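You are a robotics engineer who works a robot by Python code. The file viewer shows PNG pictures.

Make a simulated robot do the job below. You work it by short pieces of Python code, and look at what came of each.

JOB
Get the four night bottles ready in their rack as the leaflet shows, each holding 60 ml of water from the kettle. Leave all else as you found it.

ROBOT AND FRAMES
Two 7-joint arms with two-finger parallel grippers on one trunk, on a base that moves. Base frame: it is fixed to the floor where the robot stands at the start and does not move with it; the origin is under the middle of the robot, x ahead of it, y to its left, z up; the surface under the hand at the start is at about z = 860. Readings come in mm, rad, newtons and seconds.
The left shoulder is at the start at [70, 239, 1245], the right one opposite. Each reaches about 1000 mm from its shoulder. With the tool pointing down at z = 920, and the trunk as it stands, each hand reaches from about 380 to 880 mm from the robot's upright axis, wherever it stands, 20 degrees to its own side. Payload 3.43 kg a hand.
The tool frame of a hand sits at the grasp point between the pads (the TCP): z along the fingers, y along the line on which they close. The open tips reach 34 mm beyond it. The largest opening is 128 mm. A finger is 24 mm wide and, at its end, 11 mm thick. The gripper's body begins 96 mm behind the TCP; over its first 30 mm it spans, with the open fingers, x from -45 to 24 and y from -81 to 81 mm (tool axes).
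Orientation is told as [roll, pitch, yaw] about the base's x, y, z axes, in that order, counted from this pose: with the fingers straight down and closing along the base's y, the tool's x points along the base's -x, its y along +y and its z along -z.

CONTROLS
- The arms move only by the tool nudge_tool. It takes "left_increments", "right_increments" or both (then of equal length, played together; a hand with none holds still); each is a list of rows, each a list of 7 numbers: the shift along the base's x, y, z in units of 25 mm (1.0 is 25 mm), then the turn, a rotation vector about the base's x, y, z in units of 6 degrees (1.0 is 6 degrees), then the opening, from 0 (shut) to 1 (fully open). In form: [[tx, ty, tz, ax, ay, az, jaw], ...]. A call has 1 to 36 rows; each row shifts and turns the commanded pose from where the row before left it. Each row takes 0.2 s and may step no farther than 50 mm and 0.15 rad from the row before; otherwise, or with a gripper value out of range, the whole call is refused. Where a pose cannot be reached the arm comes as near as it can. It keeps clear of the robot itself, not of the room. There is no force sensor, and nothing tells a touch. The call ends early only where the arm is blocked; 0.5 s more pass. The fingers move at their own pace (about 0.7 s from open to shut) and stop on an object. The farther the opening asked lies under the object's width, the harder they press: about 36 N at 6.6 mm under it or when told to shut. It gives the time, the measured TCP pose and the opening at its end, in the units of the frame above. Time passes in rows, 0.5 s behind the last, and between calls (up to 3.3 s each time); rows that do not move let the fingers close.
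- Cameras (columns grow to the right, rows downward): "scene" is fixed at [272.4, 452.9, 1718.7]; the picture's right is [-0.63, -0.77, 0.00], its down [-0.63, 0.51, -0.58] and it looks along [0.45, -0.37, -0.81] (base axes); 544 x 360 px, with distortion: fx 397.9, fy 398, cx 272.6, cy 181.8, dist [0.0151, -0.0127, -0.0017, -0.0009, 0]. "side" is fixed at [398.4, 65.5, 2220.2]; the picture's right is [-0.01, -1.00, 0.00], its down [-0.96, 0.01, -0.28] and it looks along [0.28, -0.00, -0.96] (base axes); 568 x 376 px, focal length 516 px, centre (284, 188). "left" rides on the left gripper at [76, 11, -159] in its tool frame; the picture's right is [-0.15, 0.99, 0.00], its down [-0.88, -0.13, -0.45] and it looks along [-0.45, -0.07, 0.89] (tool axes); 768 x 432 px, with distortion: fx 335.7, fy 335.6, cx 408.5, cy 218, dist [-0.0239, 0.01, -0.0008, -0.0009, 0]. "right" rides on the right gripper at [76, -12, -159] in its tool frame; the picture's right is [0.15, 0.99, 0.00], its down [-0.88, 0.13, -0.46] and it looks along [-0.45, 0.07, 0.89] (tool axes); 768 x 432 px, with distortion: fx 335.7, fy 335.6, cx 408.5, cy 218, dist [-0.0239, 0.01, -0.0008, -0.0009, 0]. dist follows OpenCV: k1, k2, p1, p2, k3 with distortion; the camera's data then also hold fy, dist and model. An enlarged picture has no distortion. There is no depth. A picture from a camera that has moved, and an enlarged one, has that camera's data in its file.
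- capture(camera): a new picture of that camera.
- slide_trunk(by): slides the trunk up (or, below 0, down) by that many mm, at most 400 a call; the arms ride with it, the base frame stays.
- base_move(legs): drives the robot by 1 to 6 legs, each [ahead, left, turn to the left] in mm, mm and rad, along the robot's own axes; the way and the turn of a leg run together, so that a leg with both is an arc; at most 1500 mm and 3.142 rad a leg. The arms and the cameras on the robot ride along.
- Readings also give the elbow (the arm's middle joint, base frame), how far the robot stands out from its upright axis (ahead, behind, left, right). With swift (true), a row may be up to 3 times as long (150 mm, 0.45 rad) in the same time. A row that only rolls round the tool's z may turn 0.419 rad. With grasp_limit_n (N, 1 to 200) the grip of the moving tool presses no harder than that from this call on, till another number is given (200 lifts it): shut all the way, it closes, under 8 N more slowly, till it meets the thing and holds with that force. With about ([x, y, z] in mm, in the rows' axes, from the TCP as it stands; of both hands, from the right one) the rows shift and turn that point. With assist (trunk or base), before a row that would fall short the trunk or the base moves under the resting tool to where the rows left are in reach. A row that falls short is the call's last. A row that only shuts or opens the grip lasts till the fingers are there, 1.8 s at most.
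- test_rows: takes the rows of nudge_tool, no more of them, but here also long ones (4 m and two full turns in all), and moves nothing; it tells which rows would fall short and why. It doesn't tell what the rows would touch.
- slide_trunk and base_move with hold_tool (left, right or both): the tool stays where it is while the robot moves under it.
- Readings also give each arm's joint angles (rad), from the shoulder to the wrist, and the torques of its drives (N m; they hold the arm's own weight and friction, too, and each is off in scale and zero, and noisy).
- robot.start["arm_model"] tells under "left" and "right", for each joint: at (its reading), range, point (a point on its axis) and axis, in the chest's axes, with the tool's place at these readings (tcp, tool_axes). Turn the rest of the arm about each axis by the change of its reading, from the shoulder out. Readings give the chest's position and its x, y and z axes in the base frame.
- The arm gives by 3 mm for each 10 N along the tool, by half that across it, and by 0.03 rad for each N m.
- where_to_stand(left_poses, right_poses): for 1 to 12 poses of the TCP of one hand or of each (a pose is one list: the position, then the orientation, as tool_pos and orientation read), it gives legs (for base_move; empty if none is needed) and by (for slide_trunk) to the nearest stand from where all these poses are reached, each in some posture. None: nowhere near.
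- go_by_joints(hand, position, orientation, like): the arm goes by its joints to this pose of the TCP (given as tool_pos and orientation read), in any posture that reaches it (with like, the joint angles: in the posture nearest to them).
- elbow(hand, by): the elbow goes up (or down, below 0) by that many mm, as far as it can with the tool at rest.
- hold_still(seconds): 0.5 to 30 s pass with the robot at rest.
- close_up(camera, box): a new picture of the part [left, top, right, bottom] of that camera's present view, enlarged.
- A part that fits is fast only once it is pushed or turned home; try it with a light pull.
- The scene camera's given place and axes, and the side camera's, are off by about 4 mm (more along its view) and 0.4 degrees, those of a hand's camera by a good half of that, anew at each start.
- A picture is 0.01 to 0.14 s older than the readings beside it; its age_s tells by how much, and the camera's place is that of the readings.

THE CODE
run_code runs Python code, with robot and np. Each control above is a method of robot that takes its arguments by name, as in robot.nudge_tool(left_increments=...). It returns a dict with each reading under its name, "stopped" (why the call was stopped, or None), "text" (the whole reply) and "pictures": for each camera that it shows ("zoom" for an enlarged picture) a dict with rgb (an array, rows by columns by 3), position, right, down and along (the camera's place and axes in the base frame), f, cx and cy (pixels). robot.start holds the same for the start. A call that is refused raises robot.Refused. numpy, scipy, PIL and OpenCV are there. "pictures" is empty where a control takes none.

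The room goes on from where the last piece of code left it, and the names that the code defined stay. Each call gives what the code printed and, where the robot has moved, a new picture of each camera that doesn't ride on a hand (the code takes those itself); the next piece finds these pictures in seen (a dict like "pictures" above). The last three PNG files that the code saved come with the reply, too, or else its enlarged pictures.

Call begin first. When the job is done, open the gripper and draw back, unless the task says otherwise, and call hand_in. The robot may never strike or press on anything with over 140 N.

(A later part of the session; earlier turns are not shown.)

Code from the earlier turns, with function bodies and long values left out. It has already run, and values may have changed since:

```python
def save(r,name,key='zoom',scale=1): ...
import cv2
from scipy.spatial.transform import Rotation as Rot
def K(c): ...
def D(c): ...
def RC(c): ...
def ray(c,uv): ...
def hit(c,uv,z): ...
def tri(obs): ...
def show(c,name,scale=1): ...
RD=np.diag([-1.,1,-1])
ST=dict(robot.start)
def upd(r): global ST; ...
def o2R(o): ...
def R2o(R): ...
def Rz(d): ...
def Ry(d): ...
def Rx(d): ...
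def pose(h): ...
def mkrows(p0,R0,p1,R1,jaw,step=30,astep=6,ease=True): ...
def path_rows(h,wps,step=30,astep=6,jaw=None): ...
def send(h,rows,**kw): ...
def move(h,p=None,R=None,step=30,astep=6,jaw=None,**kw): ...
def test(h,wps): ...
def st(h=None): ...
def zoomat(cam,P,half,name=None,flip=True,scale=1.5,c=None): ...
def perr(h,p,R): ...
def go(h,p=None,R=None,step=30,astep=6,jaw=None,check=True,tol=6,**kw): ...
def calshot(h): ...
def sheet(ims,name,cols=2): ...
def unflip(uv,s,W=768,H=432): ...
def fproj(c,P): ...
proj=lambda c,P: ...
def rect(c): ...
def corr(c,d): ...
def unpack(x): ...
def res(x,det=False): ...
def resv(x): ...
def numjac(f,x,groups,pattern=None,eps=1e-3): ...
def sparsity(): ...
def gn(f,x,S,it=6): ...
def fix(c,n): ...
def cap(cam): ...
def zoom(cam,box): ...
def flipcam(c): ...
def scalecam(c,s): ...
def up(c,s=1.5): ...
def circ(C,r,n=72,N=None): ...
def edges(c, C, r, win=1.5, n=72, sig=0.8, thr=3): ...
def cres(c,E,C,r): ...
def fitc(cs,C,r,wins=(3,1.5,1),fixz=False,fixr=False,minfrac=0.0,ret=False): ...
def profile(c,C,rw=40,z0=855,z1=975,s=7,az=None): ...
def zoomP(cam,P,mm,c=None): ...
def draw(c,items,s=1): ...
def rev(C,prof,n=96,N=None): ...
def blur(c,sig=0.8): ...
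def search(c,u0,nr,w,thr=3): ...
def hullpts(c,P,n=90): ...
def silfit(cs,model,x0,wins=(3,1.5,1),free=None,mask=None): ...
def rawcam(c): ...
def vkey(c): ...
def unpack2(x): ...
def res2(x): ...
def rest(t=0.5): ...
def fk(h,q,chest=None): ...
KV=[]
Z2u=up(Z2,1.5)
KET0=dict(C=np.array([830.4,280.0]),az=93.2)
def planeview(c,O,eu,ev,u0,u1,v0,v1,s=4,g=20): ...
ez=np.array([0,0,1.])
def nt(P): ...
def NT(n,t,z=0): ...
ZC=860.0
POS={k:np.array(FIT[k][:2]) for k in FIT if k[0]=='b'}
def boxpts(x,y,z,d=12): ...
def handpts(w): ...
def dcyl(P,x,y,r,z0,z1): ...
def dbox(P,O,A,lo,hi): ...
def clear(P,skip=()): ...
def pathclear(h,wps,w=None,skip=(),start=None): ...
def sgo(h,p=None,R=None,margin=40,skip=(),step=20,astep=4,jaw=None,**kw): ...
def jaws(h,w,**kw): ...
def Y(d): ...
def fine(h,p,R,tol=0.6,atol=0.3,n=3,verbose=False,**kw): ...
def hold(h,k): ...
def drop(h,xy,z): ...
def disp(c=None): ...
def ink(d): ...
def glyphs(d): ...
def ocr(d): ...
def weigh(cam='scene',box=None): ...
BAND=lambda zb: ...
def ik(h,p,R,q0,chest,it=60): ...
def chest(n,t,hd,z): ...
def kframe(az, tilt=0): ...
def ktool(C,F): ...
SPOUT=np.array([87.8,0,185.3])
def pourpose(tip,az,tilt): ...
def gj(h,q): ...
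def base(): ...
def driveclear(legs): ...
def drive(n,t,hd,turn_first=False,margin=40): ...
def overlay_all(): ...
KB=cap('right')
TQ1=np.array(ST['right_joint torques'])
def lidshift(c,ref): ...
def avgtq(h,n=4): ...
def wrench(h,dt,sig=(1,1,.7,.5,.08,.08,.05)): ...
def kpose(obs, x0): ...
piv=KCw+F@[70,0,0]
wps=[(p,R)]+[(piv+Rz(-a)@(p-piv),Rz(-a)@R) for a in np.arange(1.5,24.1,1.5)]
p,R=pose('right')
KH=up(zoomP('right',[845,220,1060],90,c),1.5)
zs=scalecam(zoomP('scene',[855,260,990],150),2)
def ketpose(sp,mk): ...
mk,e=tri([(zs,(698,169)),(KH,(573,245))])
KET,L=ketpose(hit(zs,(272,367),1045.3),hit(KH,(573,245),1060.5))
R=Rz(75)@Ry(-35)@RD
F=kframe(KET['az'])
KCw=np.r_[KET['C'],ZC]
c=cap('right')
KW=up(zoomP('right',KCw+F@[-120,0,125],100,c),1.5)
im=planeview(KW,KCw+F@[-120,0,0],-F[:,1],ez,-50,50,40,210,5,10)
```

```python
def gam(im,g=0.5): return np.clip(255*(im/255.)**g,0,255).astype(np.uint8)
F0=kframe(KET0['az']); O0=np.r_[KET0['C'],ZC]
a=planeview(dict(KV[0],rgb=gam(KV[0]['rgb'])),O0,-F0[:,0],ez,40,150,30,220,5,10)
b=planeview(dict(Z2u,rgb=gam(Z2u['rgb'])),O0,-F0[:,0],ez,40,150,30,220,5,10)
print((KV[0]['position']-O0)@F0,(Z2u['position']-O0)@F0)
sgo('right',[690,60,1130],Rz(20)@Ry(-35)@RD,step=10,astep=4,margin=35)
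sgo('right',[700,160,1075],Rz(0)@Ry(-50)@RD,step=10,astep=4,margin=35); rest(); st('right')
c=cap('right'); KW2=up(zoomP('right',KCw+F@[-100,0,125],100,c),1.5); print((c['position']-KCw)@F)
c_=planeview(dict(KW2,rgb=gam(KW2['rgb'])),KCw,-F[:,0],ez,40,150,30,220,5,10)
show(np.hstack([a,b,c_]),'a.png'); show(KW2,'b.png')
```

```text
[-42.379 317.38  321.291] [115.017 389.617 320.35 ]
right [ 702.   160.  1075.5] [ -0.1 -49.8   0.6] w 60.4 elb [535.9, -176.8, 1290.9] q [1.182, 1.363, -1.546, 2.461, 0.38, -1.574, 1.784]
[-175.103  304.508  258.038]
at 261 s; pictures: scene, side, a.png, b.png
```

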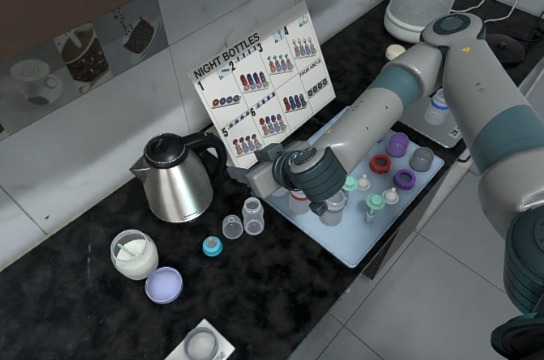

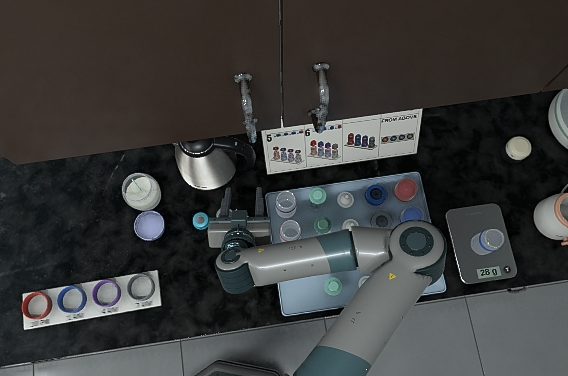

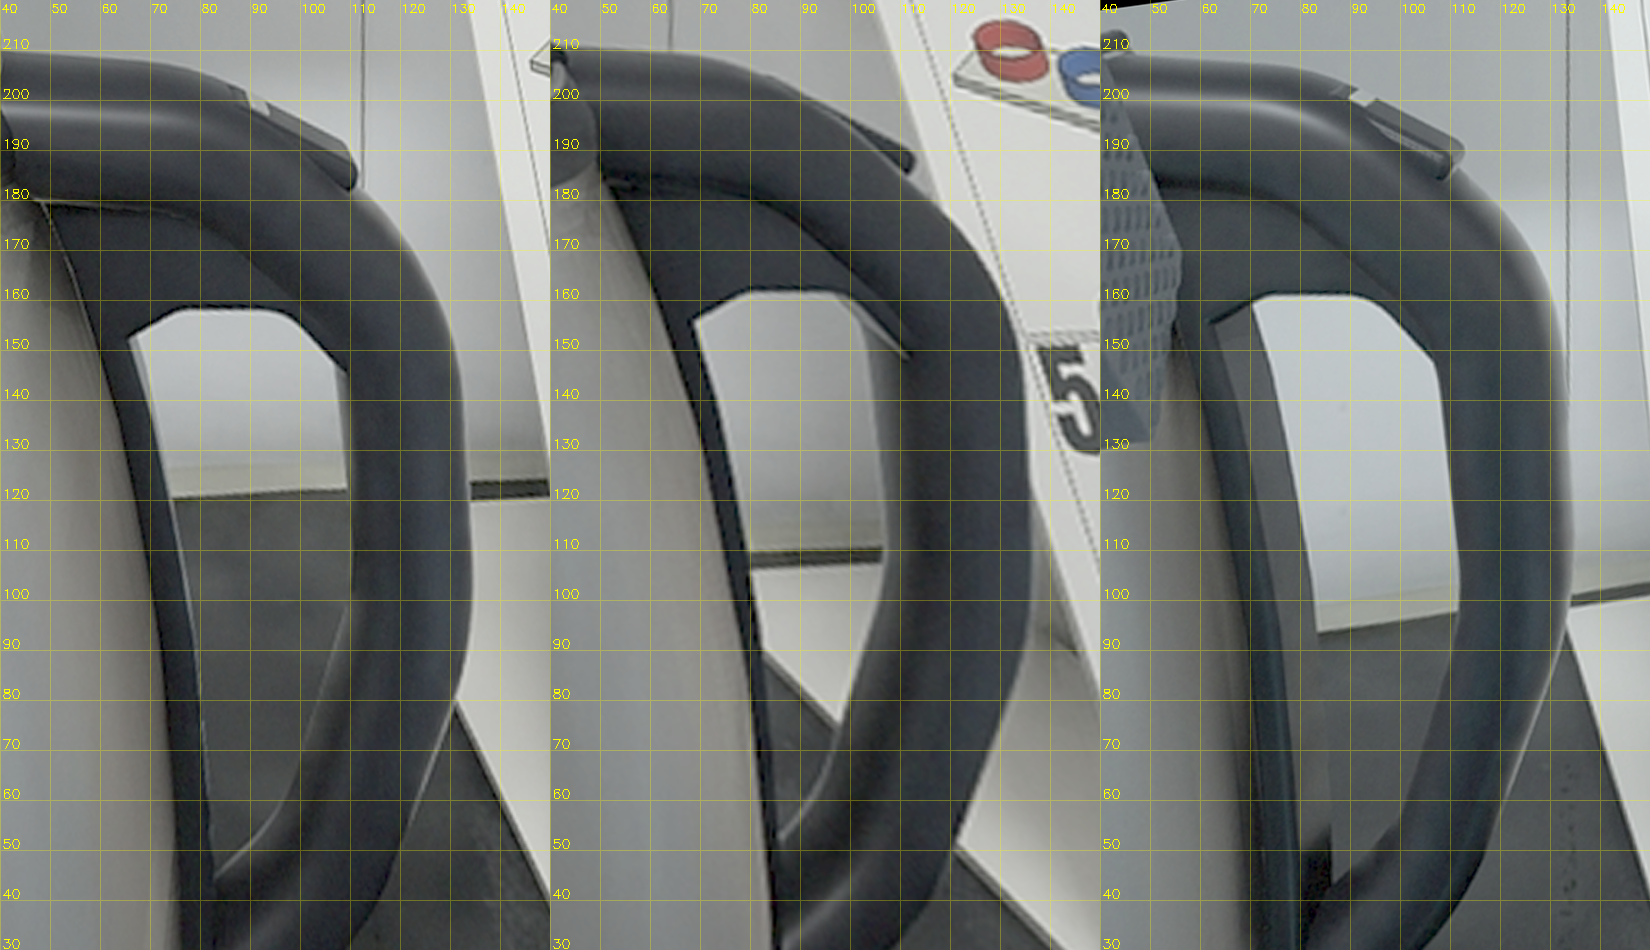

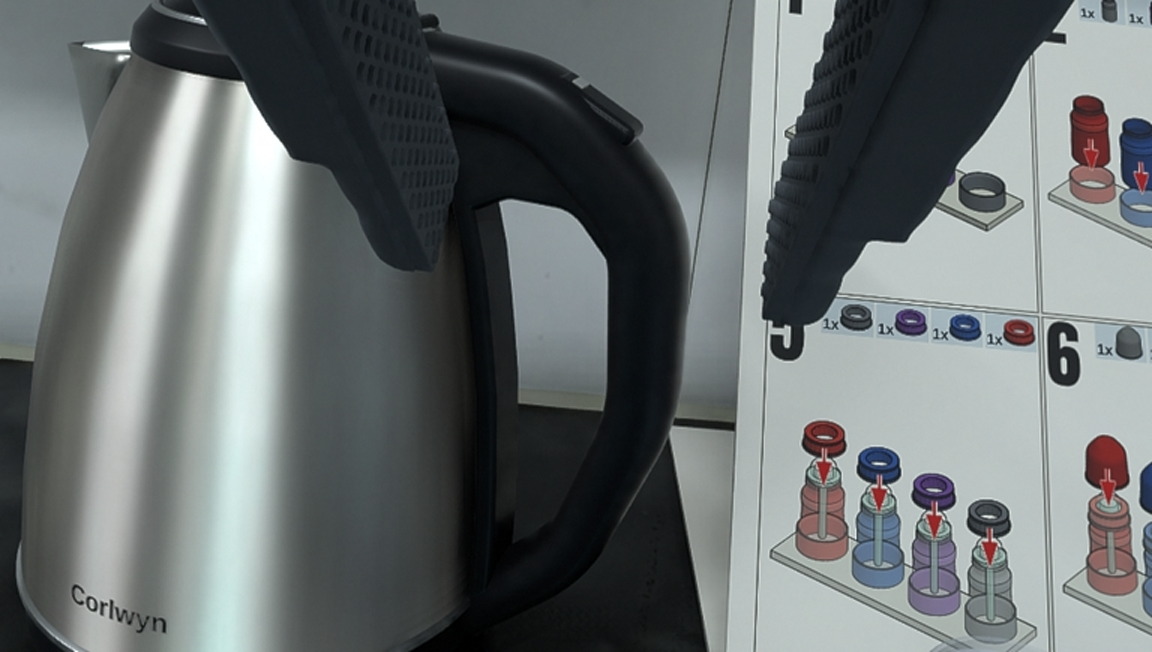

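```python
def kgrasp(dip=35,zk=128,deep=8):
    c_,s_=np.cos(np.radians(dip)),np.sin(np.radians(dip))
    R=Ry(4)@np.array([[0,-s_,c_],[-1,0,0],[0,-c_,-s_]]).T
    return np.array([-121.,0,zk])-R[:,2]*deep,R
GK,RK=kgrasp(); pg,Rg=ktool(KCw,F); print(pg,np.degrees(R2o(Rg)),np.linalg.det(Rg))
print(pathclear('right',[(pg,Rg)],41,skip=('handle',),start=(pg-Rg[:,2]*90,Rg)))
KPTS=np.vstack([rev([0,0,0],[(40,0),(74,0),(79,20),(79,60),(75,100),(68,135),(58,170),(52,205),(30,222)],20),[[88,0,185],[80,0,150],[70,15,182],[70,-15,182]],boxpts((-134,-100),(-14,14),(40,190),20)])
def seqik(h,poses,ch,seeds):
    out=[]
    for q0 in seeds:
        q=np.array(q0,float); rs=[]
        for p,R in poses:
            o=ik(h,p,R,q,ch,it=30); q=o[0]; rs.append(o)
        out.append((max(o[1] for o in rs),min(o[2] for o in rs),rs[0][0].round(1),rs[-1][0].round(1),rs[-1][3]))
    return out
seeds={'N+':[1.4,.7,-1.6,1.6,-1.6,1,1],'N-':[1.4,.7,-1.6,1.6,-1.6,1,-2],'F+':[1.4,.7,-1.6,1.6,1.4,-1,2],'F-':[1.4,.7,-1.6,1.6,1.4,-1,-1.5]}
for s_ in [(57,259,34.4,1330),(57,380,8,1330),(57,480,8,1330)]:
    print(s_)
    for k,o in zip(seeds,seqik('right',[(pg-Rg[:,2]*90,Rg),(pg,Rg),(pg+[0,0,130],Rg),(pg+[-60,0,130],Rg)],chest(*s_),seeds.values())): print('  ',k,o)
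tip=np.r_[POS['b_blue'],998]
for az in (175,150,120,98,60):
    ps=[pourpose(tip+[0,0,dz],az,tilt) for tilt,dz in [(0,150),(30,90),(50,20),(65,0),(80,0)]]
    cl_=[sorted(clear(np.vstack([p+handpts(23)@R.T,p+((KPTS-GK)@RK)@R.T]),('b_blue',)).items(),key=lambda a:a[1])[0] for p,R in ps]
    print('az',az,[(k,round(v)) for k,v in cl_])
    for s_ in [(0,-330,8,1330),(-80,-400,8,1330)]:
        for k,o in zip(seeds,seqik('right',ps,chest(*s_),seeds.values())):
            if o[0]<3: print('  ',s_,k,o)
```

```text
[834.433 152.902 992.577] [  6.951  54.801 176.526] 1.0000000000000002
[('kettle', 8.3), ('leaflet', 30.9), ('sbottle', 45.4), ('b_purple', 73.1)]
(57, 259, 34.4, 1330)
   N+ (0.0, 0.0, array([ 1.3,  1.2, -1.7,  2.2, -2.8,  1.7,  1.9]), array([ 1.4,  1.3, -1.7,  2.3, -2.7,  1.7,  1.7]), array([ 564., -141., 1307.]))
   N- (723.0, 0.0, array([ 2.5,  0.8, -2.6,  2.4, -2.4,  1. , -3. ]), array([ 3. ,  0.3, -2.6,  2.5, -2.5,  0.6, -3. ]), array([ 355.,   65., 1733.]))
   F+ (16.9, 0.0, array([ 0.6, -0.4,  0.8,  2.2, -0.5, -1.3,  2.7]), array([ 0.8, -0.4,  0.9,  2.3, -0.6, -1.4,  2.5]), array([ 389.,  383., 1058.]))
   F- (0.0, 0.25, array([ 1.2,  1.2, -1.6,  2.2,  0.3, -1.7, -1.3]), array([ 1.3,  1.3, -1.5,  2.3,  0.5, -1.7, -1.5]), array([ 561., -143., 1289.]))
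(57, 380, 8, 1330)
   N+ (0.0, 0.05, array([ 1.4,  0.8, -1.8,  1.9, -2.8,  1.4,  1.7]), array([ 1.5,  0.9, -1.7,  1.9, -2.6,  1.4,  1.5]), array([ 441., -108., 1313.]))
   N- (0.1, 0.04, array([ 1.2,  0.8, -1.5,  1.9, -2.8,  1.4,  1.5]), array([ 1.5,  0.9, -1.7,  1.9, -2.6,  1.4,  1.5]), array([ 441., -108., 1313.]))
   F+ (1.6, 0.0, array([ 0.5, -0.4,  0.4,  1.9, -0.4, -1.3,  2.8]), array([ 0.7, -0.4,  0.5,  1.9, -0.5, -1.4,  2.7]), array([ 366.,  334., 1042.]))
   F- (0.0, 0.57, array([ 1.3,  0.8, -1.6,  1.9,  0.3, -1.4, -1.6]), array([ 1.4,  0.9, -1.5,  1.9,  0.5, -1.4, -1.7]), array([ 436., -110., 1277.]))
(57, 480, 8, 1330)
   N+ (0.0, 0.05, array([ 1.2,  1. , -1.5,  1.9, -2.8,  1.2,  1.4]), array([ 1.4,  1.1, -1.5,  1.9, -2.6,  1.2,  1.3]), array([ 371.,  -67., 1286.]))
   N- (0.1, 0.02, array([ 0.9,  1. , -1.1,  1.9, -2.8,  1.3,  1.2]), array([ 1.4,  1.1, -1.5,  1.9, -2.6,  1.2,  1.3]), array([ 371.,  -67., 1286.]))
   F+ (0.0, 0.08, array([ 0.7, -0.3,  0.7,  1.9, -0.3, -1.3,  2.6]), array([ 0.8, -0.3,  0.8,  1.9, -0.4, -1.4,  2.5]), array([ 398.,  407., 1075.]))
   F- (0.0, 0.62, array([ 1.2,  1. , -1.5,  1.9,  0.3, -1.2, -1.7]), array([ 1.3,  1.1, -1.4,  1.9,  0.5, -1.2, -1.8]), array([ 369.,  -67., 1277.]))
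az 175 [('steril', 58), ('scale', 55), ('scale', 48), ('cream', 60), ('cream', 89)]
   (0, -330, 8, 1330) N+ (0.0, 0.42, array([ 1.2,  0.8, -1.2,  1.1, -1. ,  1.1, -1.3]), array([ 0.5,  0.9, -0.4,  2.1, -2. ,  0.4, -1.5]), array([ 334., -871., 1107.]))
   (0, -330, 8, 1330) N- (0.0, 0.42, array([ 1.3,  0.8, -1.3,  1.1, -0.9,  1.1, -1.3]), array([ 0.5,  0.9, -0.4,  2.1, -2. ,  0.4, -1.5]), array([ 334., -871., 1107.]))
   (0, -330, 8, 1330) F+ (0.0, 0.42, array([ 1.1,  0.7, -0.9,  1.1,  1.9, -1.2,  1.9]), array([ 0.4,  0.9, -0.3,  2.1,  1.2, -0.5,  1.5]), array([ 330., -852., 1080.]))
   (-80, -400, 8, 1330) N+ (0.0, 0.61, array([ 1.3,  0.5, -1.2,  0.7, -1. ,  1.2, -1.4]), array([ 0.7,  0.7, -0.6,  1.9, -2.1,  0.5, -1.5]), array([ 340., -863., 1079.]))
   (-80, -400, 8, 1330) N- (0.0, 0.61, array([ 1.3,  0.5, -1.3,  0.7, -0.9,  1.2, -1.4]), array([ 0.7,  0.7, -0.6,  1.9, -2.1,  0.5, -1.5]), array([ 340., -863., 1079.]))
   (-80, -400, 8, 1330) F+ (0.0, 0.62, array([ 1.2,  0.4, -0.8,  0.7,  1.8, -1.3,  1.8]), array([ 0.6,  0.6, -0.4,  1.9,  1.1, -0.6,  1.5]), array([ 334., -836., 1051.]))
az 150 [('warmer', 30), ('warmer', 10), ('warmer', 8), ('warmer', 19), ('warmer', 44)]
   (0, -330, 8, 1330) N+ (0.0, 0.17, array([ 1.2,  1.1, -1.3,  1.6, -1.2,  0.7, -0.7]), array([ 0.3,  0.2,  0.2,  2.3, -2.6,  1.1, -1.6]), array([ 293., -628.,  933.]))
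   (0, -330, 8, 1330) N- (0.0, 0.17, array([ 1.2,  1.1, -1.3,  1.6, -1.2,  0.7, -0.8]), array([ 0.3,  0.2,  0.2,  2.3, -2.6,  1.1, -1.6]), array([ 293., -628.,  933.]))
   (0, -330, 8, 1330) F+ (0.1, 0.17, array([ 1.1,  1.1, -1.2,  1.6,  1.9, -0.7,  2.4]), array([ 0.2,  0.3,  0.1,  2.3,  0.5, -1. ,  1.7]), array([ 290., -676.,  944.]))
   (-80, -400, 8, 1330) N+ (0.0, 0.1, array([ 1.2,  0.8, -1.3,  1.4, -1.3,  0.7, -0.7]), array([ 0.4,  0.1, -0. ,  2.1, -2.8,  1. , -1.6]), array([ 274., -645.,  950.]))
   (-80, -400, 8, 1330) N- (0.0, 0.1, array([ 1.3,  0.9, -1.3,  1.4, -1.3,  0.7, -0.7]), array([ 0.4,  0.1, -0. ,  2.1, -2.8,  1. , -1.6]), array([ 274., -645.,  950.]))
   (-80, -400, 8, 1330) F+ (0.1, 0.37, array([ 1.2,  0.8, -1.2,  1.4,  1.8, -0.7,  2.5]), array([ 0.4,  0.2, -0.1,  2.1,  0.3, -1. ,  1.7]), array([ 281., -696.,  958.]))
az 120 [('warmer', 0), ('warmer', -3), ('warmer', -20), ('warmer', -23), ('warmer', 11)]
   (0, -330, 8, 1330) F+ (0.2, 0.01, array([ 0.4,  0.3,  0.4,  2.1,  0.7, -1.7,  2.7]), array([ 0.2,  0.1, -0.1,  2.5, -0.3, -1.2,  1.9]), array([ 267., -568.,  919.]))
   (0, -330, 8, 1330) F- (0.0, 0.01, array([ 1.4,  1.4, -1.7,  2.1,  0.8, -0.5, -2.4]), array([ 1.6,  0.9, -2. ,  2.5, -0.3, -1.9, -2.7]), array([ 477., -828., 1312.]))
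   (-80, -400, 8, 1330) F+ (0.1, 0.26, array([ 0.6,  0. ,  0.4,  1.9,  0.4, -1.7,  2.5]), array([ 0.4,  0. , -0.3,  2.2, -0.5, -1.2,  2. ]), array([ 251., -607.,  939.]))
   (-80, -400, 8, 1330) F- (0.0, 0.19, array([ 1.5,  1.1, -1.7,  1.9,  0.7, -0.6, -2.3]), array([ 1.7,  0.6, -2.1,  2.2, -0. , -1.8, -2.6]), array([ 467., -810., 1359.]))
az 98 [('warmer', -1), ('warmer', -3), ('warmer', -20), ('warmer', -23), ('warmer', 10)]
   (0, -330, 8, 1330) F+ (0.2, 0.01, array([ 0.4, -0. ,  0.6,  2.4,  0.3, -1.9,  2.6]), array([ 0.2, -0. , -0.3,  2.5, -0.9, -1.4,  2. ]), array([ 264., -510.,  920.]))
   (-80, -400, 8, 1330) N+ (0.1, 0.0, array([ 1.1,  1.1, -1.3,  2.3, -2.7,  1.2,  1.2]), array([ 2. ,  0.1, -2.6,  2.2, -2.4,  1.9,  1.3]), array([ 470., -602., 1497.]))
   (-80, -400, 8, 1330) N- (0.1, 0.0, array([ 0.8,  1.1, -0.9,  2.3, -2.7,  1.3,  1. ]), array([ 2. ,  0.1, -2.6,  2.2, -2.4,  1.9,  1.3]), array([ 470., -602., 1497.]))
   (-80, -400, 8, 1330) F+ (0.0, 0.16, array([ 0.5, -0.2,  0.5,  2.3, -0. , -1.7,  2.5]), array([ 0.4, -0.1, -0.4,  2.2, -1. , -1.4,  2.2]), array([ 250., -557.,  946.]))
   (-80, -400, 8, 1330) F- (0.0, 0.0, array([ 1.3,  1.1, -1.5,  2.3,  0.4, -1.2, -1.8]), array([ 2. ,  0.1, -2.5,  2.2,  0.7, -2. , -1.9]), array([ 477., -624., 1481.]))
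az 60 [('warmer', 36), ('warmer', 28), ('warmer', 27), ('warmer', 34), ('warmer', 57)]
   (-80, -400, 8, 1330) N+ (0.0, 0.0, array([ 1.8,  0.6, -2.2,  2.5, -2.4,  2. ,  2.5]), array([ 2. , -0.2, -2.5,  1.8, -1.6,  2. ,  1.4]), array([ 449., -498., 1488.]))
at 261 s; pictures: none, as the robot has not moved
```

```python
for dip in (35,42):
  GK,RK=kgrasp(dip,128 if dip==35 else 124); pg,Rg=ktool(KCw,F)
  for s_ in [(40,480,8,1330),(60,560,8,1330),(60,620,8,1330),(60,560,-15,1330),(60,560,8,1230),(60,640,8,1230),(0,480,8,1230),(60,480,8,1180)]:
    o=seqik('right',[(pg-Rg[:,2]*90,Rg),(pg,Rg),(pg+[0,0,130],Rg)],chest(*s_),[seeds['N+']])[0]; print(dip,s_,o)
```

```text
35 (40, 480, 8, 1330) (0.0, 0.07, array([ 1.3,  1. , -1.6,  1.8, -2.8,  1.2,  1.4]), array([ 1.4,  0.9, -1.6,  1.6, -2.6,  1.1,  1.2]), array([ 394.,  -30., 1295.]))
35 (60, 560, 8, 1330) (0.0, 0.09, array([ 1.1,  1.1, -1.4,  1.8, -2.8,  1. ,  1.3]), array([ 1.3,  1.1, -1.4,  1.6, -2.5,  1. ,  1.1]), array([ 360.,   12., 1276.]))
35 (60, 620, 8, 1330) (0.0, 0.15, array([ 1. ,  1.2, -1.3,  1.7, -2.7,  0.9,  1.2]), array([ 1.3,  1.1, -1.3,  1.5, -2.5,  0.9,  0.9]), array([ 335.,   59., 1270.]))
35 (60, 560, -15, 1330) (0.0, 0.19, array([ 1.3,  0.5, -1.6,  1.5, -2.7,  0.9,  1.2]), array([ 1.5,  0.4, -1.7,  1.2, -2.4,  0.8,  1. ]), array([ 335.,   68., 1307.]))
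35 (60, 560, 8, 1230) (0.0, 0.27, array([ 1.4,  1.2, -1.5,  1.9, -2.6,  1.1,  1.2]), array([ 1.6,  1.1, -1.5,  1.6, -2.4,  1.1,  1. ]), array([ 362.,    9., 1230.]))
35 (60, 640, 8, 1230) (0.0, 0.37, array([ 1.3,  1.3, -1.4,  1.7, -2.5,  1. ,  1. ]), array([ 1.5,  1.1, -1.4,  1.5, -2.3,  1. ,  0.8]), array([ 331.,   72., 1222.]))
35 (0, 480, 8, 1230) (0.0, 0.28, array([ 1.5,  1. , -1.6,  1.8, -2.6,  1.2,  1.3]), array([ 1.7,  0.9, -1.6,  1.5, -2.4,  1.1,  1.1]), array([ 375.,  -11., 1255.]))
35 (60, 480, 8, 1180) (0.0, 0.3, array([ 1.6,  1.1, -1.6,  2. , -2.5,  1.3,  1.3]), array([ 1.7,  1. , -1.6,  1.7, -2.3,  1.2,  1.1]), array([ 402.,  -40., 1222.]))
42 (40, 480, 8, 1330) (0.0, 0.28, array([ 1.4,  1. , -1.6,  1.8, -2.6,  1.2,  1.3]), array([ 1.5,  0.9, -1.6,  1.5, -2.4,  1.1,  1.1]), array([ 403.,  -21., 1310.]))
42 (60, 560, 8, 1330) (0.0, 0.31, array([ 1.3,  1.1, -1.5,  1.7, -2.6,  1. ,  1.2]), array([ 1.4,  1. , -1.5,  1.5, -2.4,  1. ,  1. ]), array([ 373.,   20., 1297.]))
42 (60, 620, 8, 1330) (0.0, 0.38, array([ 1.2,  1.2, -1.4,  1.6, -2.5,  0.9,  1.1]), array([ 1.4,  1.1, -1.5,  1.4, -2.3,  0.9,  0.8]), array([ 350.,   67., 1295.]))
42 (60, 560, -15, 1330) (0.0, 0.43, array([ 1.4,  0.5, -1.7,  1.4, -2.4,  0.9,  1.1]), array([ 1.5,  0.4, -1.7,  1.1, -2.2,  0.8,  0.8]), array([ 346.,   84., 1318.]))
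42 (60, 560, 8, 1230) (0.0, 0.46, array([ 1.5,  1.1, -1.5,  1.8, -2.4,  1.2,  1.1]), array([ 1.6,  1. , -1.5,  1.5, -2.2,  1.1,  0.9]), array([ 374.,   20., 1246.]))
42 (60, 640, 8, 1230) (0.0, 0.57, array([ 1.4,  1.2, -1.5,  1.7, -2.3,  1. ,  0.9]), array([ 1.6,  1.1, -1.5,  1.4, -2.1,  1. ,  0.7]), array([ 345.,   84., 1238.]))
42 (0, 480, 8, 1230) (0.0, 0.48, array([ 1.6,  0.9, -1.6,  1.7, -2.4,  1.2,  1.2]), array([ 1.7,  0.8, -1.7,  1.4, -2.2,  1.1,  1. ]), array([ 384.,    2., 1266.]))
42 (60, 480, 8, 1180) (0.0, 0.48, array([ 1.7,  1. , -1.6,  1.9, -2.3,  1.3,  1.2]), array([ 1.8,  0.9, -1.6,  1.6, -2.2,  1.3,  1. ]), array([ 410.,  -28., 1235.]))
at 261 s; pictures: none, as the robot has not moved
```

```python
GK,RK=kgrasp(40,125); pg,Rg=ktool(KCw,F)
def rel(x,y,z):
    b=base(); return np.array([b[0],b[1],0])+Rz(np.degrees(b[2]))@np.array([x,y,z],float)
def Yr(d): return Y(d+np.degrees(base()[2]))
sgo('right',[670,130,1160],Rz(0)@Ry(-20)@RD,step=12)
sgo('right',rel(400,-480,1170),Yr(-38),step=15); st()
drive(0,560,8,turn_first=True)
upd(robot.slide_trunk(by=float(1230-ST['chest position'][2]))); st()
q0=np.array(ST['right_joint angles']); q1=q0.copy(); q1[4]-=np.pi; q1[5]*=-1; q1[6]=1.1
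for t in np.linspace(0,1,7):
    T,RT,_,_=fk('right',q0+(q1-q0)*t); print(T.round(0),[(k,round(v)) for k,v in sorted(clear(T+handpts(76)@RT.T).items(),key=lambda a:a[1])[:2]])
```

```text
left [  99.4  860.4 1130.5] [ 0.2 -0.1 34. ] w 128.1 elb [-240.9, 884.2, 1353.1] q [1.969, 1.487, -1.892, 2.271, 1.641, -1.607, 0.778]
right [ 621.7   94.6 1169.8] [ 0.2 -0.1 -3.6] w 60.4 elb [498.8, -217.0, 1337.9] q [1.464, 1.513, -1.237, 2.204, 1.698, -1.752, 1.361]
base n,t [  2.4 549.9] hd 7.91 clear [('right:cupboard', 44), ('right:sbottle', 167)]
left [ 254.8 1051.9 1024.6] [ 0.2 -0.2  8.1] w 128.1 elb [-38.0, 1221.3, 1245.8] q [1.918, 1.489, -1.843, 2.271, 1.634, -1.607, 0.778]
right [ 388.6  135.1 1063.3] [ -0.1  -0.1 -29.6] w 60.4 elb [145.4, -91.5, 1234.2] q [1.356, 1.51, -1.133, 2.204, 1.691, -1.756, 1.361]
[ 386.  133. 1065.] [('counter', 171), ('tray', 179)]
[ 550.  154. 1134.] [('b_grey', 149), ('sbottle', 157)]
[ 606.  211. 1274.] [('cupboard', 200), ('kettle', 250)]
[ 539.  306. 1345.] [('cupboard', 121), ('b_grey', 302)]
[ 437.  361. 1274.] [('cupboard', 229), ('b_grey', 303)]
[ 387.  298. 1133.] [('counter', 214), ('ring_grey', 245)]
[ 386.  133. 1065.] [('counter', 171), ('tray', 175)]
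at 270 s; pictures: scene, side
```

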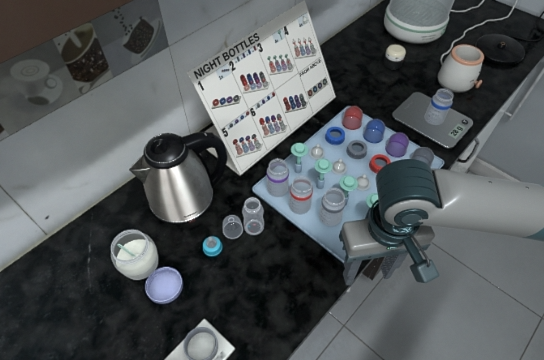

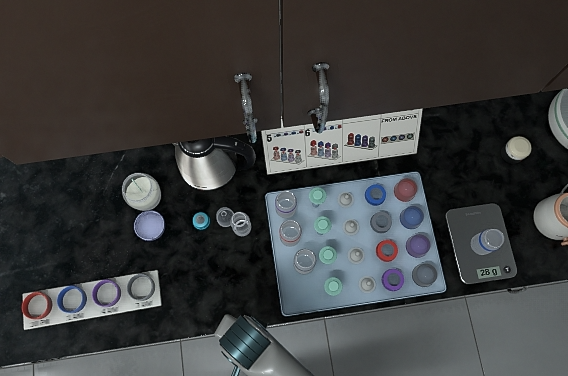

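```python
sgo('left',rel(400,450,1110),Yr(0))
for t in (0.33,0.67,1.0): gj('right',q0+(q1-q0)*t)
pre=pg-Rg[:,2]*100; print(pre)
mid=pg-Rg[:,2]*200+[0,0,20]
print(test('right',[(mid,Rg),(pre,Rg),(pg,Rg),(pg+[0,0,140],Rg)])); print(pathclear('right',[(mid,Rg),(pre,Rg)],41))
```

```text
right [ 607.2  210.7 1271.1] [ 63.5 -73.6 -45.1] w 60.4 elb [139.9, -92.9, 1232.3] q [1.236, 1.518, -1.002, 2.213, 0.667, -0.6, 1.267]
right [ 435.4  360.2 1271. ] [-80.8 -36.1 162.2] w 60.4 elb [140.0, -89.9, 1232.9] q [1.307, 1.522, -1.08, 2.213, -0.41, 0.599, 1.189]
right [ 386.2  132.9 1065.3] [ -0.1   0.3 165.6] w 60.4 elb [137.7, -92.3, 1236.5] q [1.283, 1.522, -1.054, 2.215, -1.45, 1.756, 1.096]
[ 759.946  169.499 1054.252]
every row is in reach
[('kettle', 34.0), ('handle', 34.0), ('sbottle', 85.3), ('b_purple', 87.0)]
at 280 s; pictures: scene, side
```

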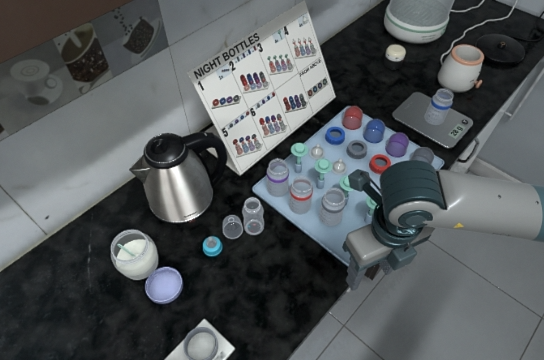

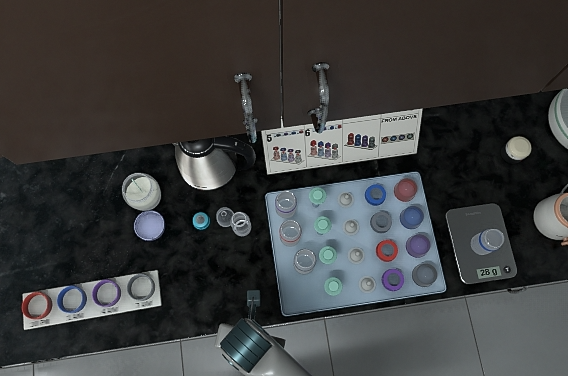

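```python
sgo('right',mid,Rg,step=15,astep=3,jaw=42/128.2)
sgo('right',pre,Rg,step=8,margin=25); fine('right',pre,Rg,tol=1.2,atol=0.5); rest(); st('right')
c=cap('right')
HP_=handpts(42); HP_=HP_[HP_[:,2]>0]
bar=np.array([[-108,0,148],[-109.5,0,128],[-111.5,0,105],[-131.5,0,148],[-133,0,128],[-134,0,105],[-97,0,163],[-75,0,163],[-66,0,155],[-76,0,120],[-93,0,200.5]])
z=scalecam(zoomP('right',KCw+F@[-110,0,135],75,c),1.5); z['rgb']=gam(z['rgb'],0.6)
show(draw(z,[(KCw+bar@F.T,(255,0,0)),pg+HP_@Rg.T]),'a.png'); show(c,'b.png',1.5)
```

```text
right [ 759.8  168.8 1054.5] [  5.9  49.8 175.4] w 42.5 elb [308.4, 5.8, 1163.1] q [1.246, 1.033, -1.154, 1.676, -2.452, 1.218, 0.948]
at 289 s; pictures: scene, side, a.png, b.png
```

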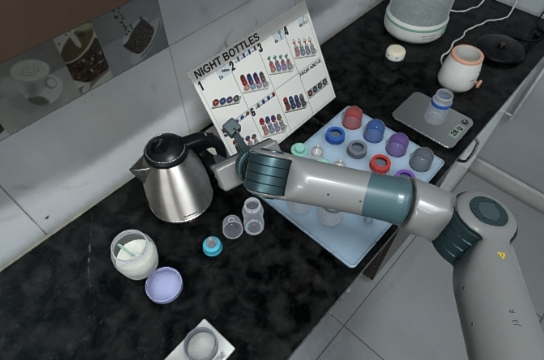

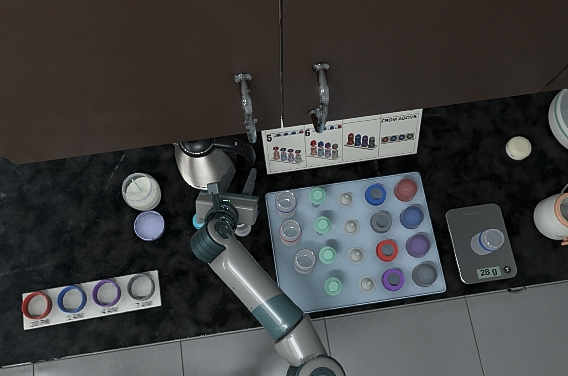

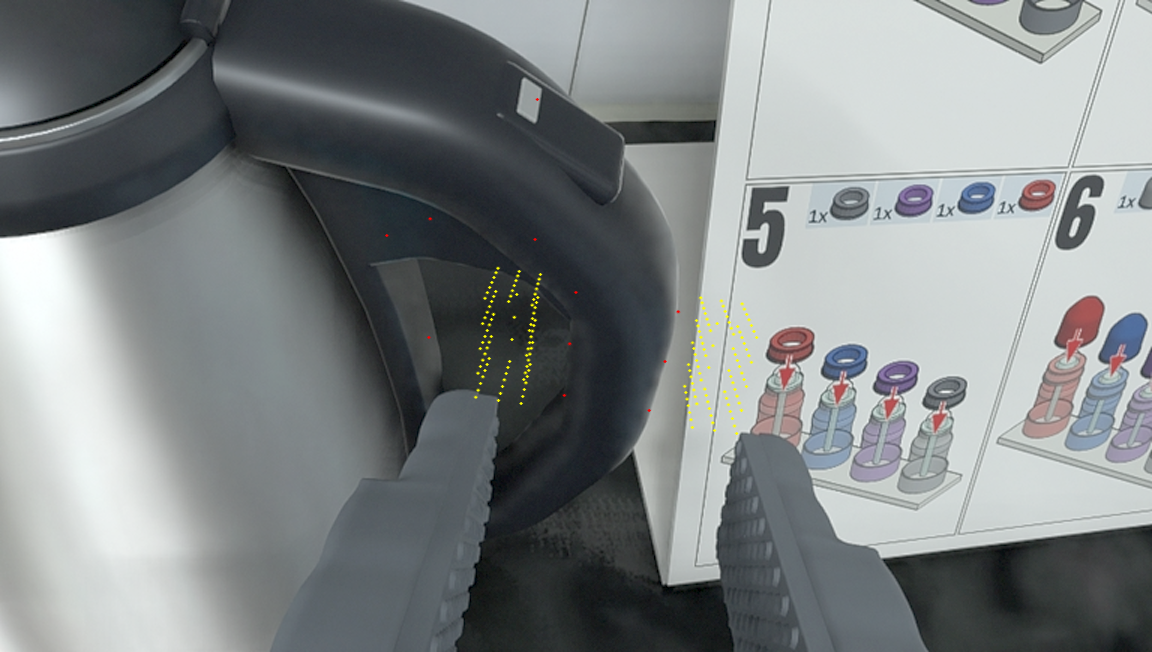

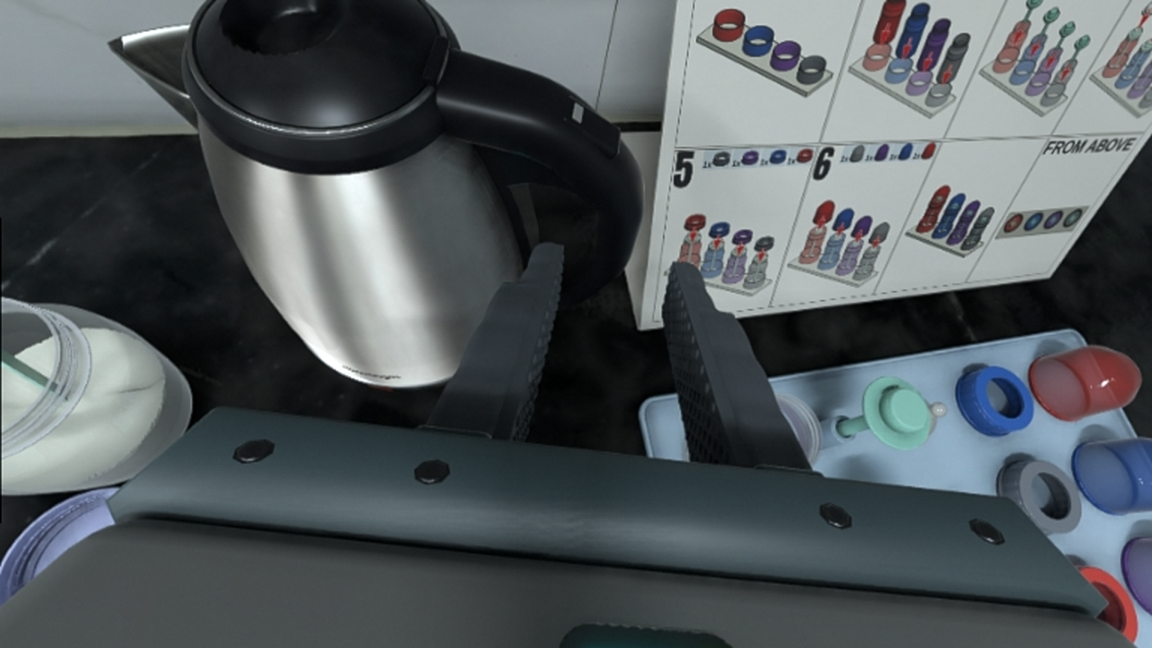

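```python
def kov(c,O,F_):
    return draw(c,[(O+np.vstack([bar,SPOUT])@F_.T,(255,0,0)),O+circ([0,0,208],42.2)@F_.T])
sgo('right',pg-Rg[:,2]*45,Rg,step=6,margin=5,skip=('handle',)); fine('right',pg-Rg[:,2]*45,Rg,tol=1.2,atol=0.5)
sgo('right',pg,Rg,step=5,margin=4,skip=('handle',)); rest(); st('right'); print(perr('right',pg,Rg))
c=cap('right'); a=kov(scalecam(c,1.5),KCw,F); TQ0=np.array(ST['right_joint torques'])
jaws('right',0,grasp_limit_n=200); rest(1); st('right'); KB=cap('right'); TQ1=np.array(ST['right_joint torques']); print(TQ0,TQ1)
show(a,'a.png'); show(kov(scalecam(KB,1.5),KCw,F),'b.png')
zs=scalecam(zoomP('scene',[855,240,990],150),2); show(kov(zs,KCw,F),'c.png')
```

```text
right [834.5 154.9 988.8] [  6.4  50.1 175.7] w 42.5 elb [346.6, 51.7, 1135.4] q [1.201, 0.888, -1.166, 1.323, -2.489, 1.004, 0.836]
(array([ 0.359, -2.027,  1.33 ]), array([ 0.115,  0.234, -0.022]))
right [834.5 153.4 988.8] [  7.8  49.8 176.9] w 22.7 elb [347.1, 49.2, 1134.2] q [1.204, 0.887, -1.171, 1.321, -2.494, 1.012, 0.827]
[26.06  6.02  9.16  3.07 -0.63 -0.57  0.12] [25.41  3.58  8.83  3.77  0.38 -0.86  0.5 ]
at 297 s; pictures: scene, side, a.png, b.png, c.png
```

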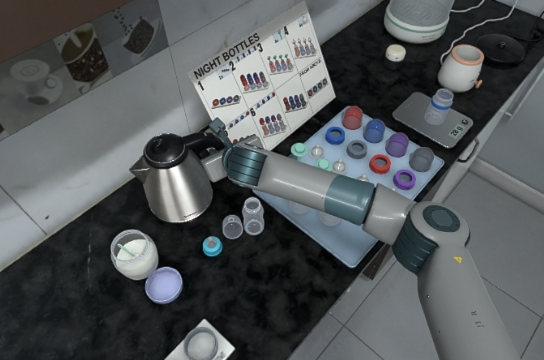

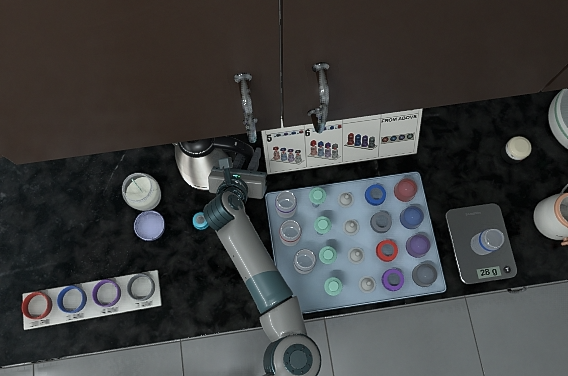

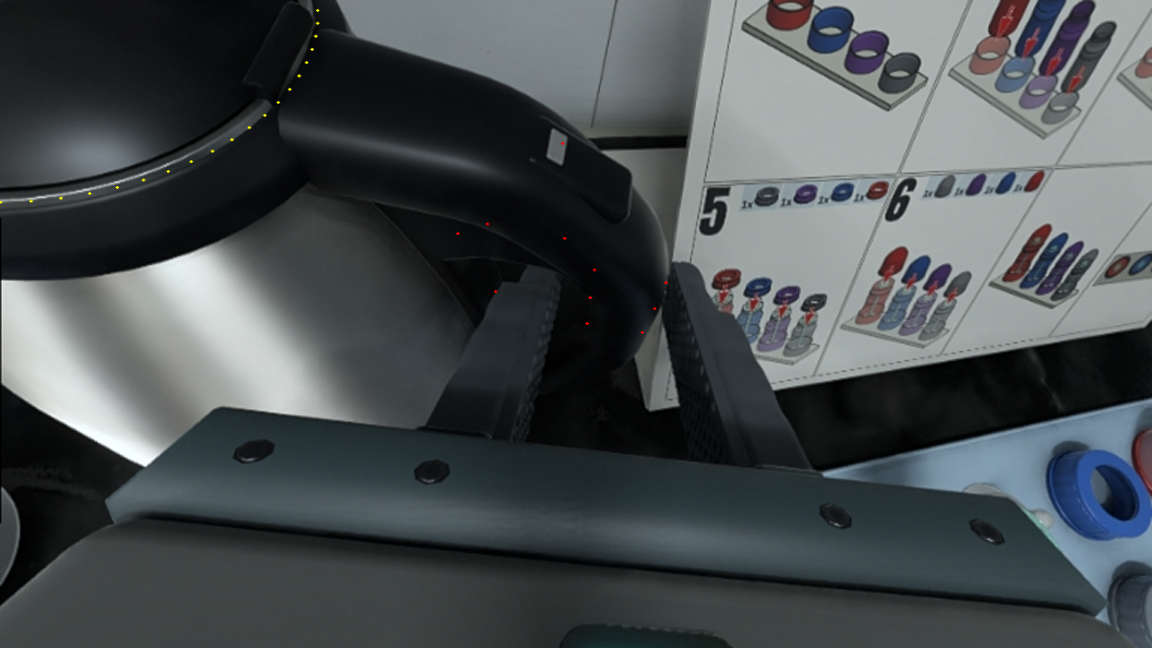

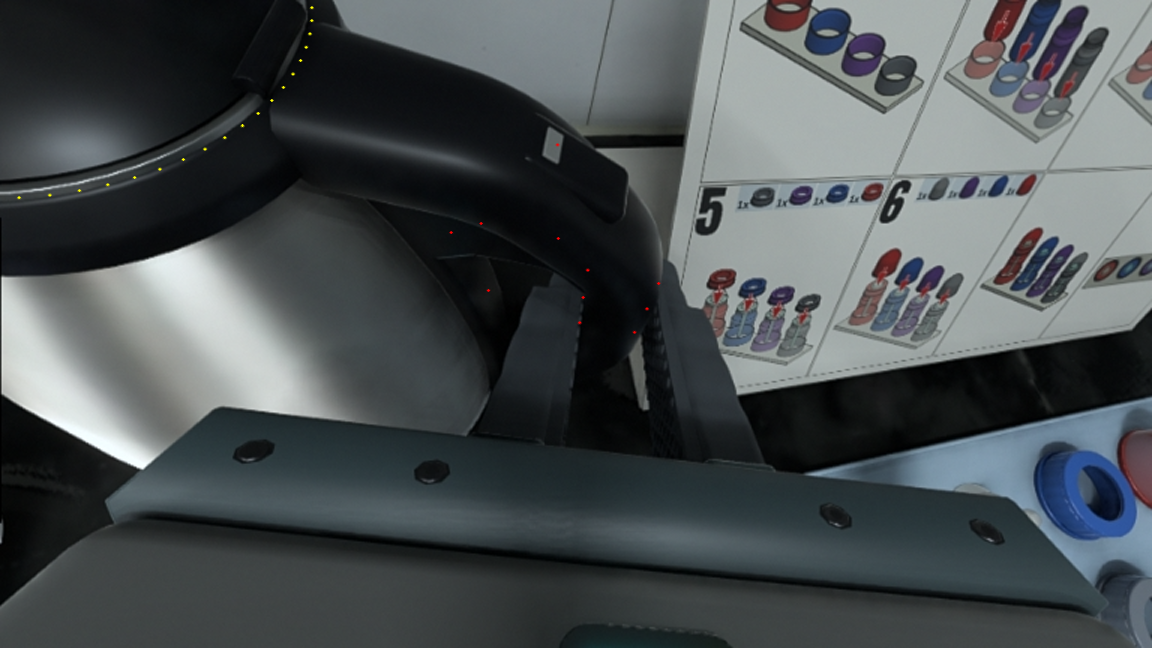

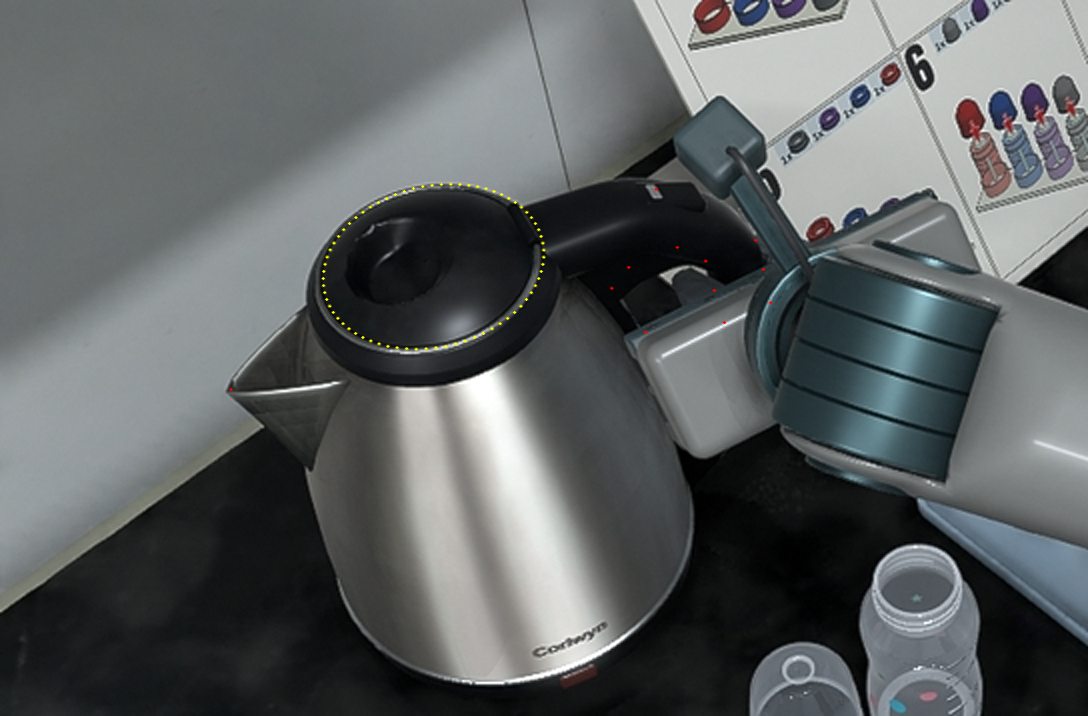

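```python
p,R=pose('right'); GK=(p-KCw)@F; RK=F.T@R; print(GK)
def track(c,ref,boxes,s_=40):
    a=cv2.cvtColor(gam(ref['rgb'],.6),cv2.COLOR_RGB2GRAY); b=cv2.cvtColor(gam(c['rgb'],.6),cv2.COLOR_RGB2GRAY); o=[]
    b=cv2.copyMakeBorder(b,s_,s_,s_,s_,cv2.BORDER_REPLICATE)
    for (x0,y0,x1,y1) in boxes:
        t=a[y0:y1,x0:x1]; w=b[y0:y1+2*s_,x0:x1+2*s_]; m=cv2.matchTemplate(w,t,cv2.TM_CCOEFF_NORMED); _,mx,_,(i,j)=cv2.minMaxLoc(m); o.append((i-s_,j-s_,round(mx,2)))
    return o
KBX=[(350,78,385,115),(145,35,205,100),(150,95,225,150)]
for i in range(5):
    send('right',[[0,0,2.5/25,0,0,0,0]]*2); c=cap('right'); print(pose('right')[0],np.degrees(Rot.from_matrix(pose('right')[1]@R.T).as_rotvec()).round(1),ST['right_grip_width'],track(c,KB,KBX),np.array(ST['right_joint torques'])-TQ0)
rest(2); c=cap('right'); print(track(c,KB,KBX))
def kheld():
    p,R=pose('right'); F_=R@RK.T; return p-F_@GK,F_
show(kov(scalecam(c,1.5),*kheld()),'a.png'); zs=scalecam(zoomP('scene',[855,240,990],150),2); show(kov(zs,*kheld()),'b.png')
```

```text
[-120.178    6.566  128.8  ]
[835.8 154.7 991.1] [-0.5  0.1  0.3] 22.9 [(0, 0, 1.0), (0, 0, 1.0), (0, 0, 1.0)] [ 8.65  0.99  4.5   0.3  -0.92 -1.19  0.57]
[836.2 153.4 996.3] [-1.4  0.5  0.2] 22.8 [(-1, 0, 0.99), (-1, 1, 0.99), (0, 0, 1.0)] [10.99  1.72  6.76  1.44 -0.78 -1.94  1.02]
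[ 834.6  152.1 1004.3] [ 0.6 -0.2  0.1] 25.1 [(-17, 0, 0.97), (-8, 11, 0.96), (-7, 7, 0.99)] [11.38  0.95  7.49  1.5  -0.64 -2.28  1.13]
[ 835.   153.1 1010.5] [ 0.4 -0.1 -0.2] 26.2 [(-23, 0, 0.96), (-10, 15, 0.94), (-9, 10, 0.99)] [11.73  0.34  6.69  1.32 -0.59 -2.17  1.12]
[ 834.6  154.4 1015.7] [ 0.4 -0.   0. ] 26.2 [(-23, 0, 0.95), (-10, 15, 0.94), (-9, 10, 0.99)] [11.88  1.    7.27  1.2  -0.7  -2.27  1.13]
[(-23, 0, 0.95), (-10, 15, 0.94), (-9, 10, 0.99)]
at 304 s; pictures: scene, side, a.png, b.png
```

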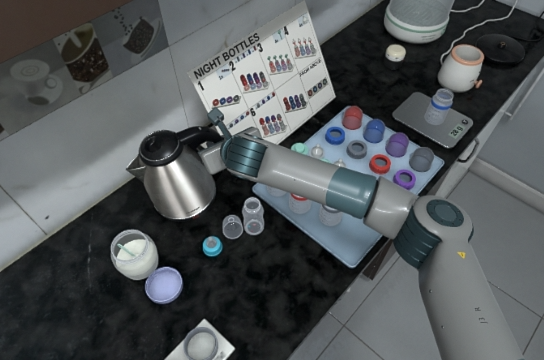

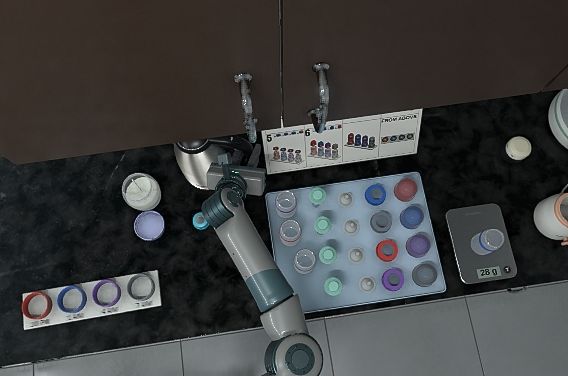

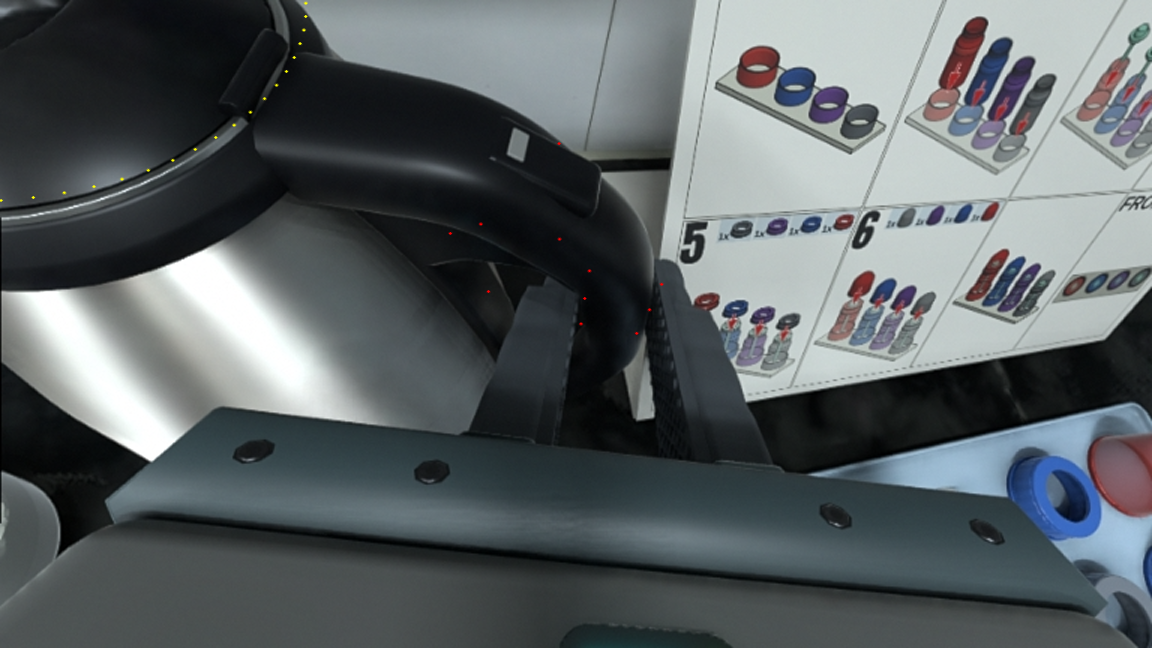

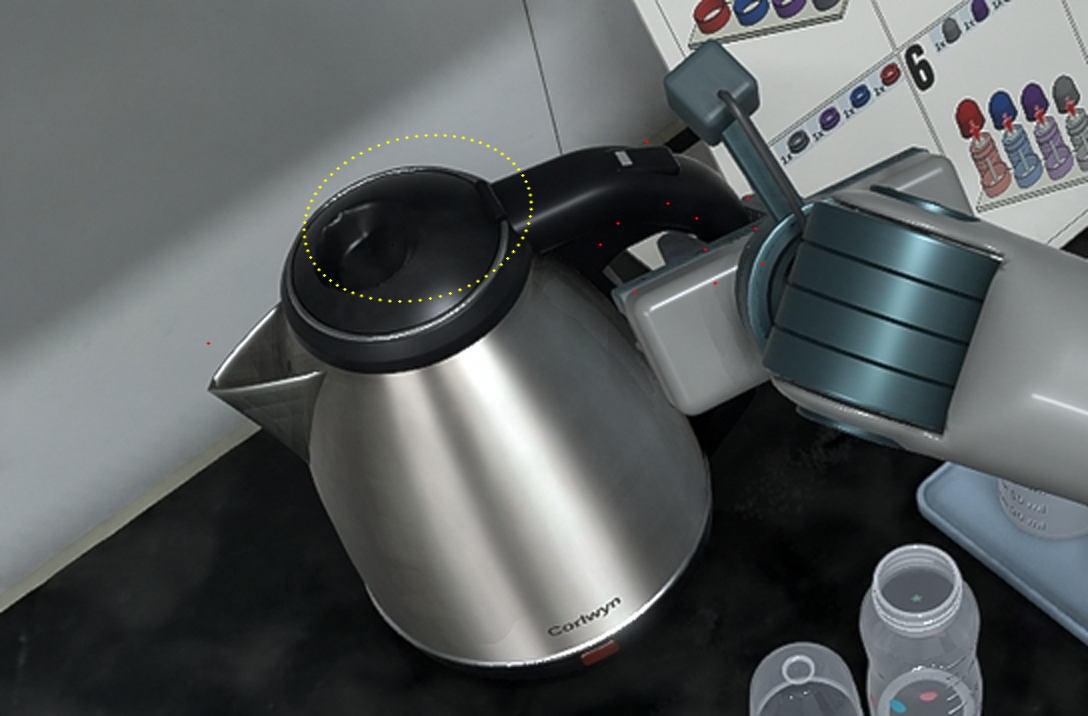

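```python
KC1=c
for i in range(3):
    send('right',[[0,0,2.5/25,0,0,0,0]]*3); c=cap('right'); print(pose('right')[0],ST['right_grip_width'],track(c,KC1,KBX),np.array(ST['right_joint torques'])-TQ0)
rest(8); c=cap('right'); print(ST['right_grip_width'],track(c,KC1,KBX))
zs=scalecam(zoomP('scene',[855,240,1020],150),2); show(zs,'a.png'); zd=scalecam(zoomP('side',[855,260,1000],130),2); show(zd,'b.png'); KC2=scalecam(c,1.5); show(KC2,'c.png')
```

```text
[ 835.9  154.6 1023.2] 26.2 [(0, 0, 1.0), (0, 0, 0.99), (0, 0, 1.0)] [11.01  0.82  7.48  1.72 -0.71 -2.35  1.2 ]
[ 835.4  152.3 1031.8] 26.3 [(0, 0, 1.0), (0, 0, 0.99), (0, 0, 0.99)] [11.83  0.7   7.56  1.85 -0.71 -2.2   1.16]
[ 835.2  154.  1039.1] 26.3 [(0, 0, 0.99), (0, 0, 0.99), (0, 0, 0.99)] [11.74 -0.4   7.4   1.25 -0.7  -2.32  1.16]
26.3 [(0, 0, 0.99), (0, 0, 0.99), (0, 0, 0.99)]
at 316 s; pictures: scene, side, a.png, b.png, c.png
```

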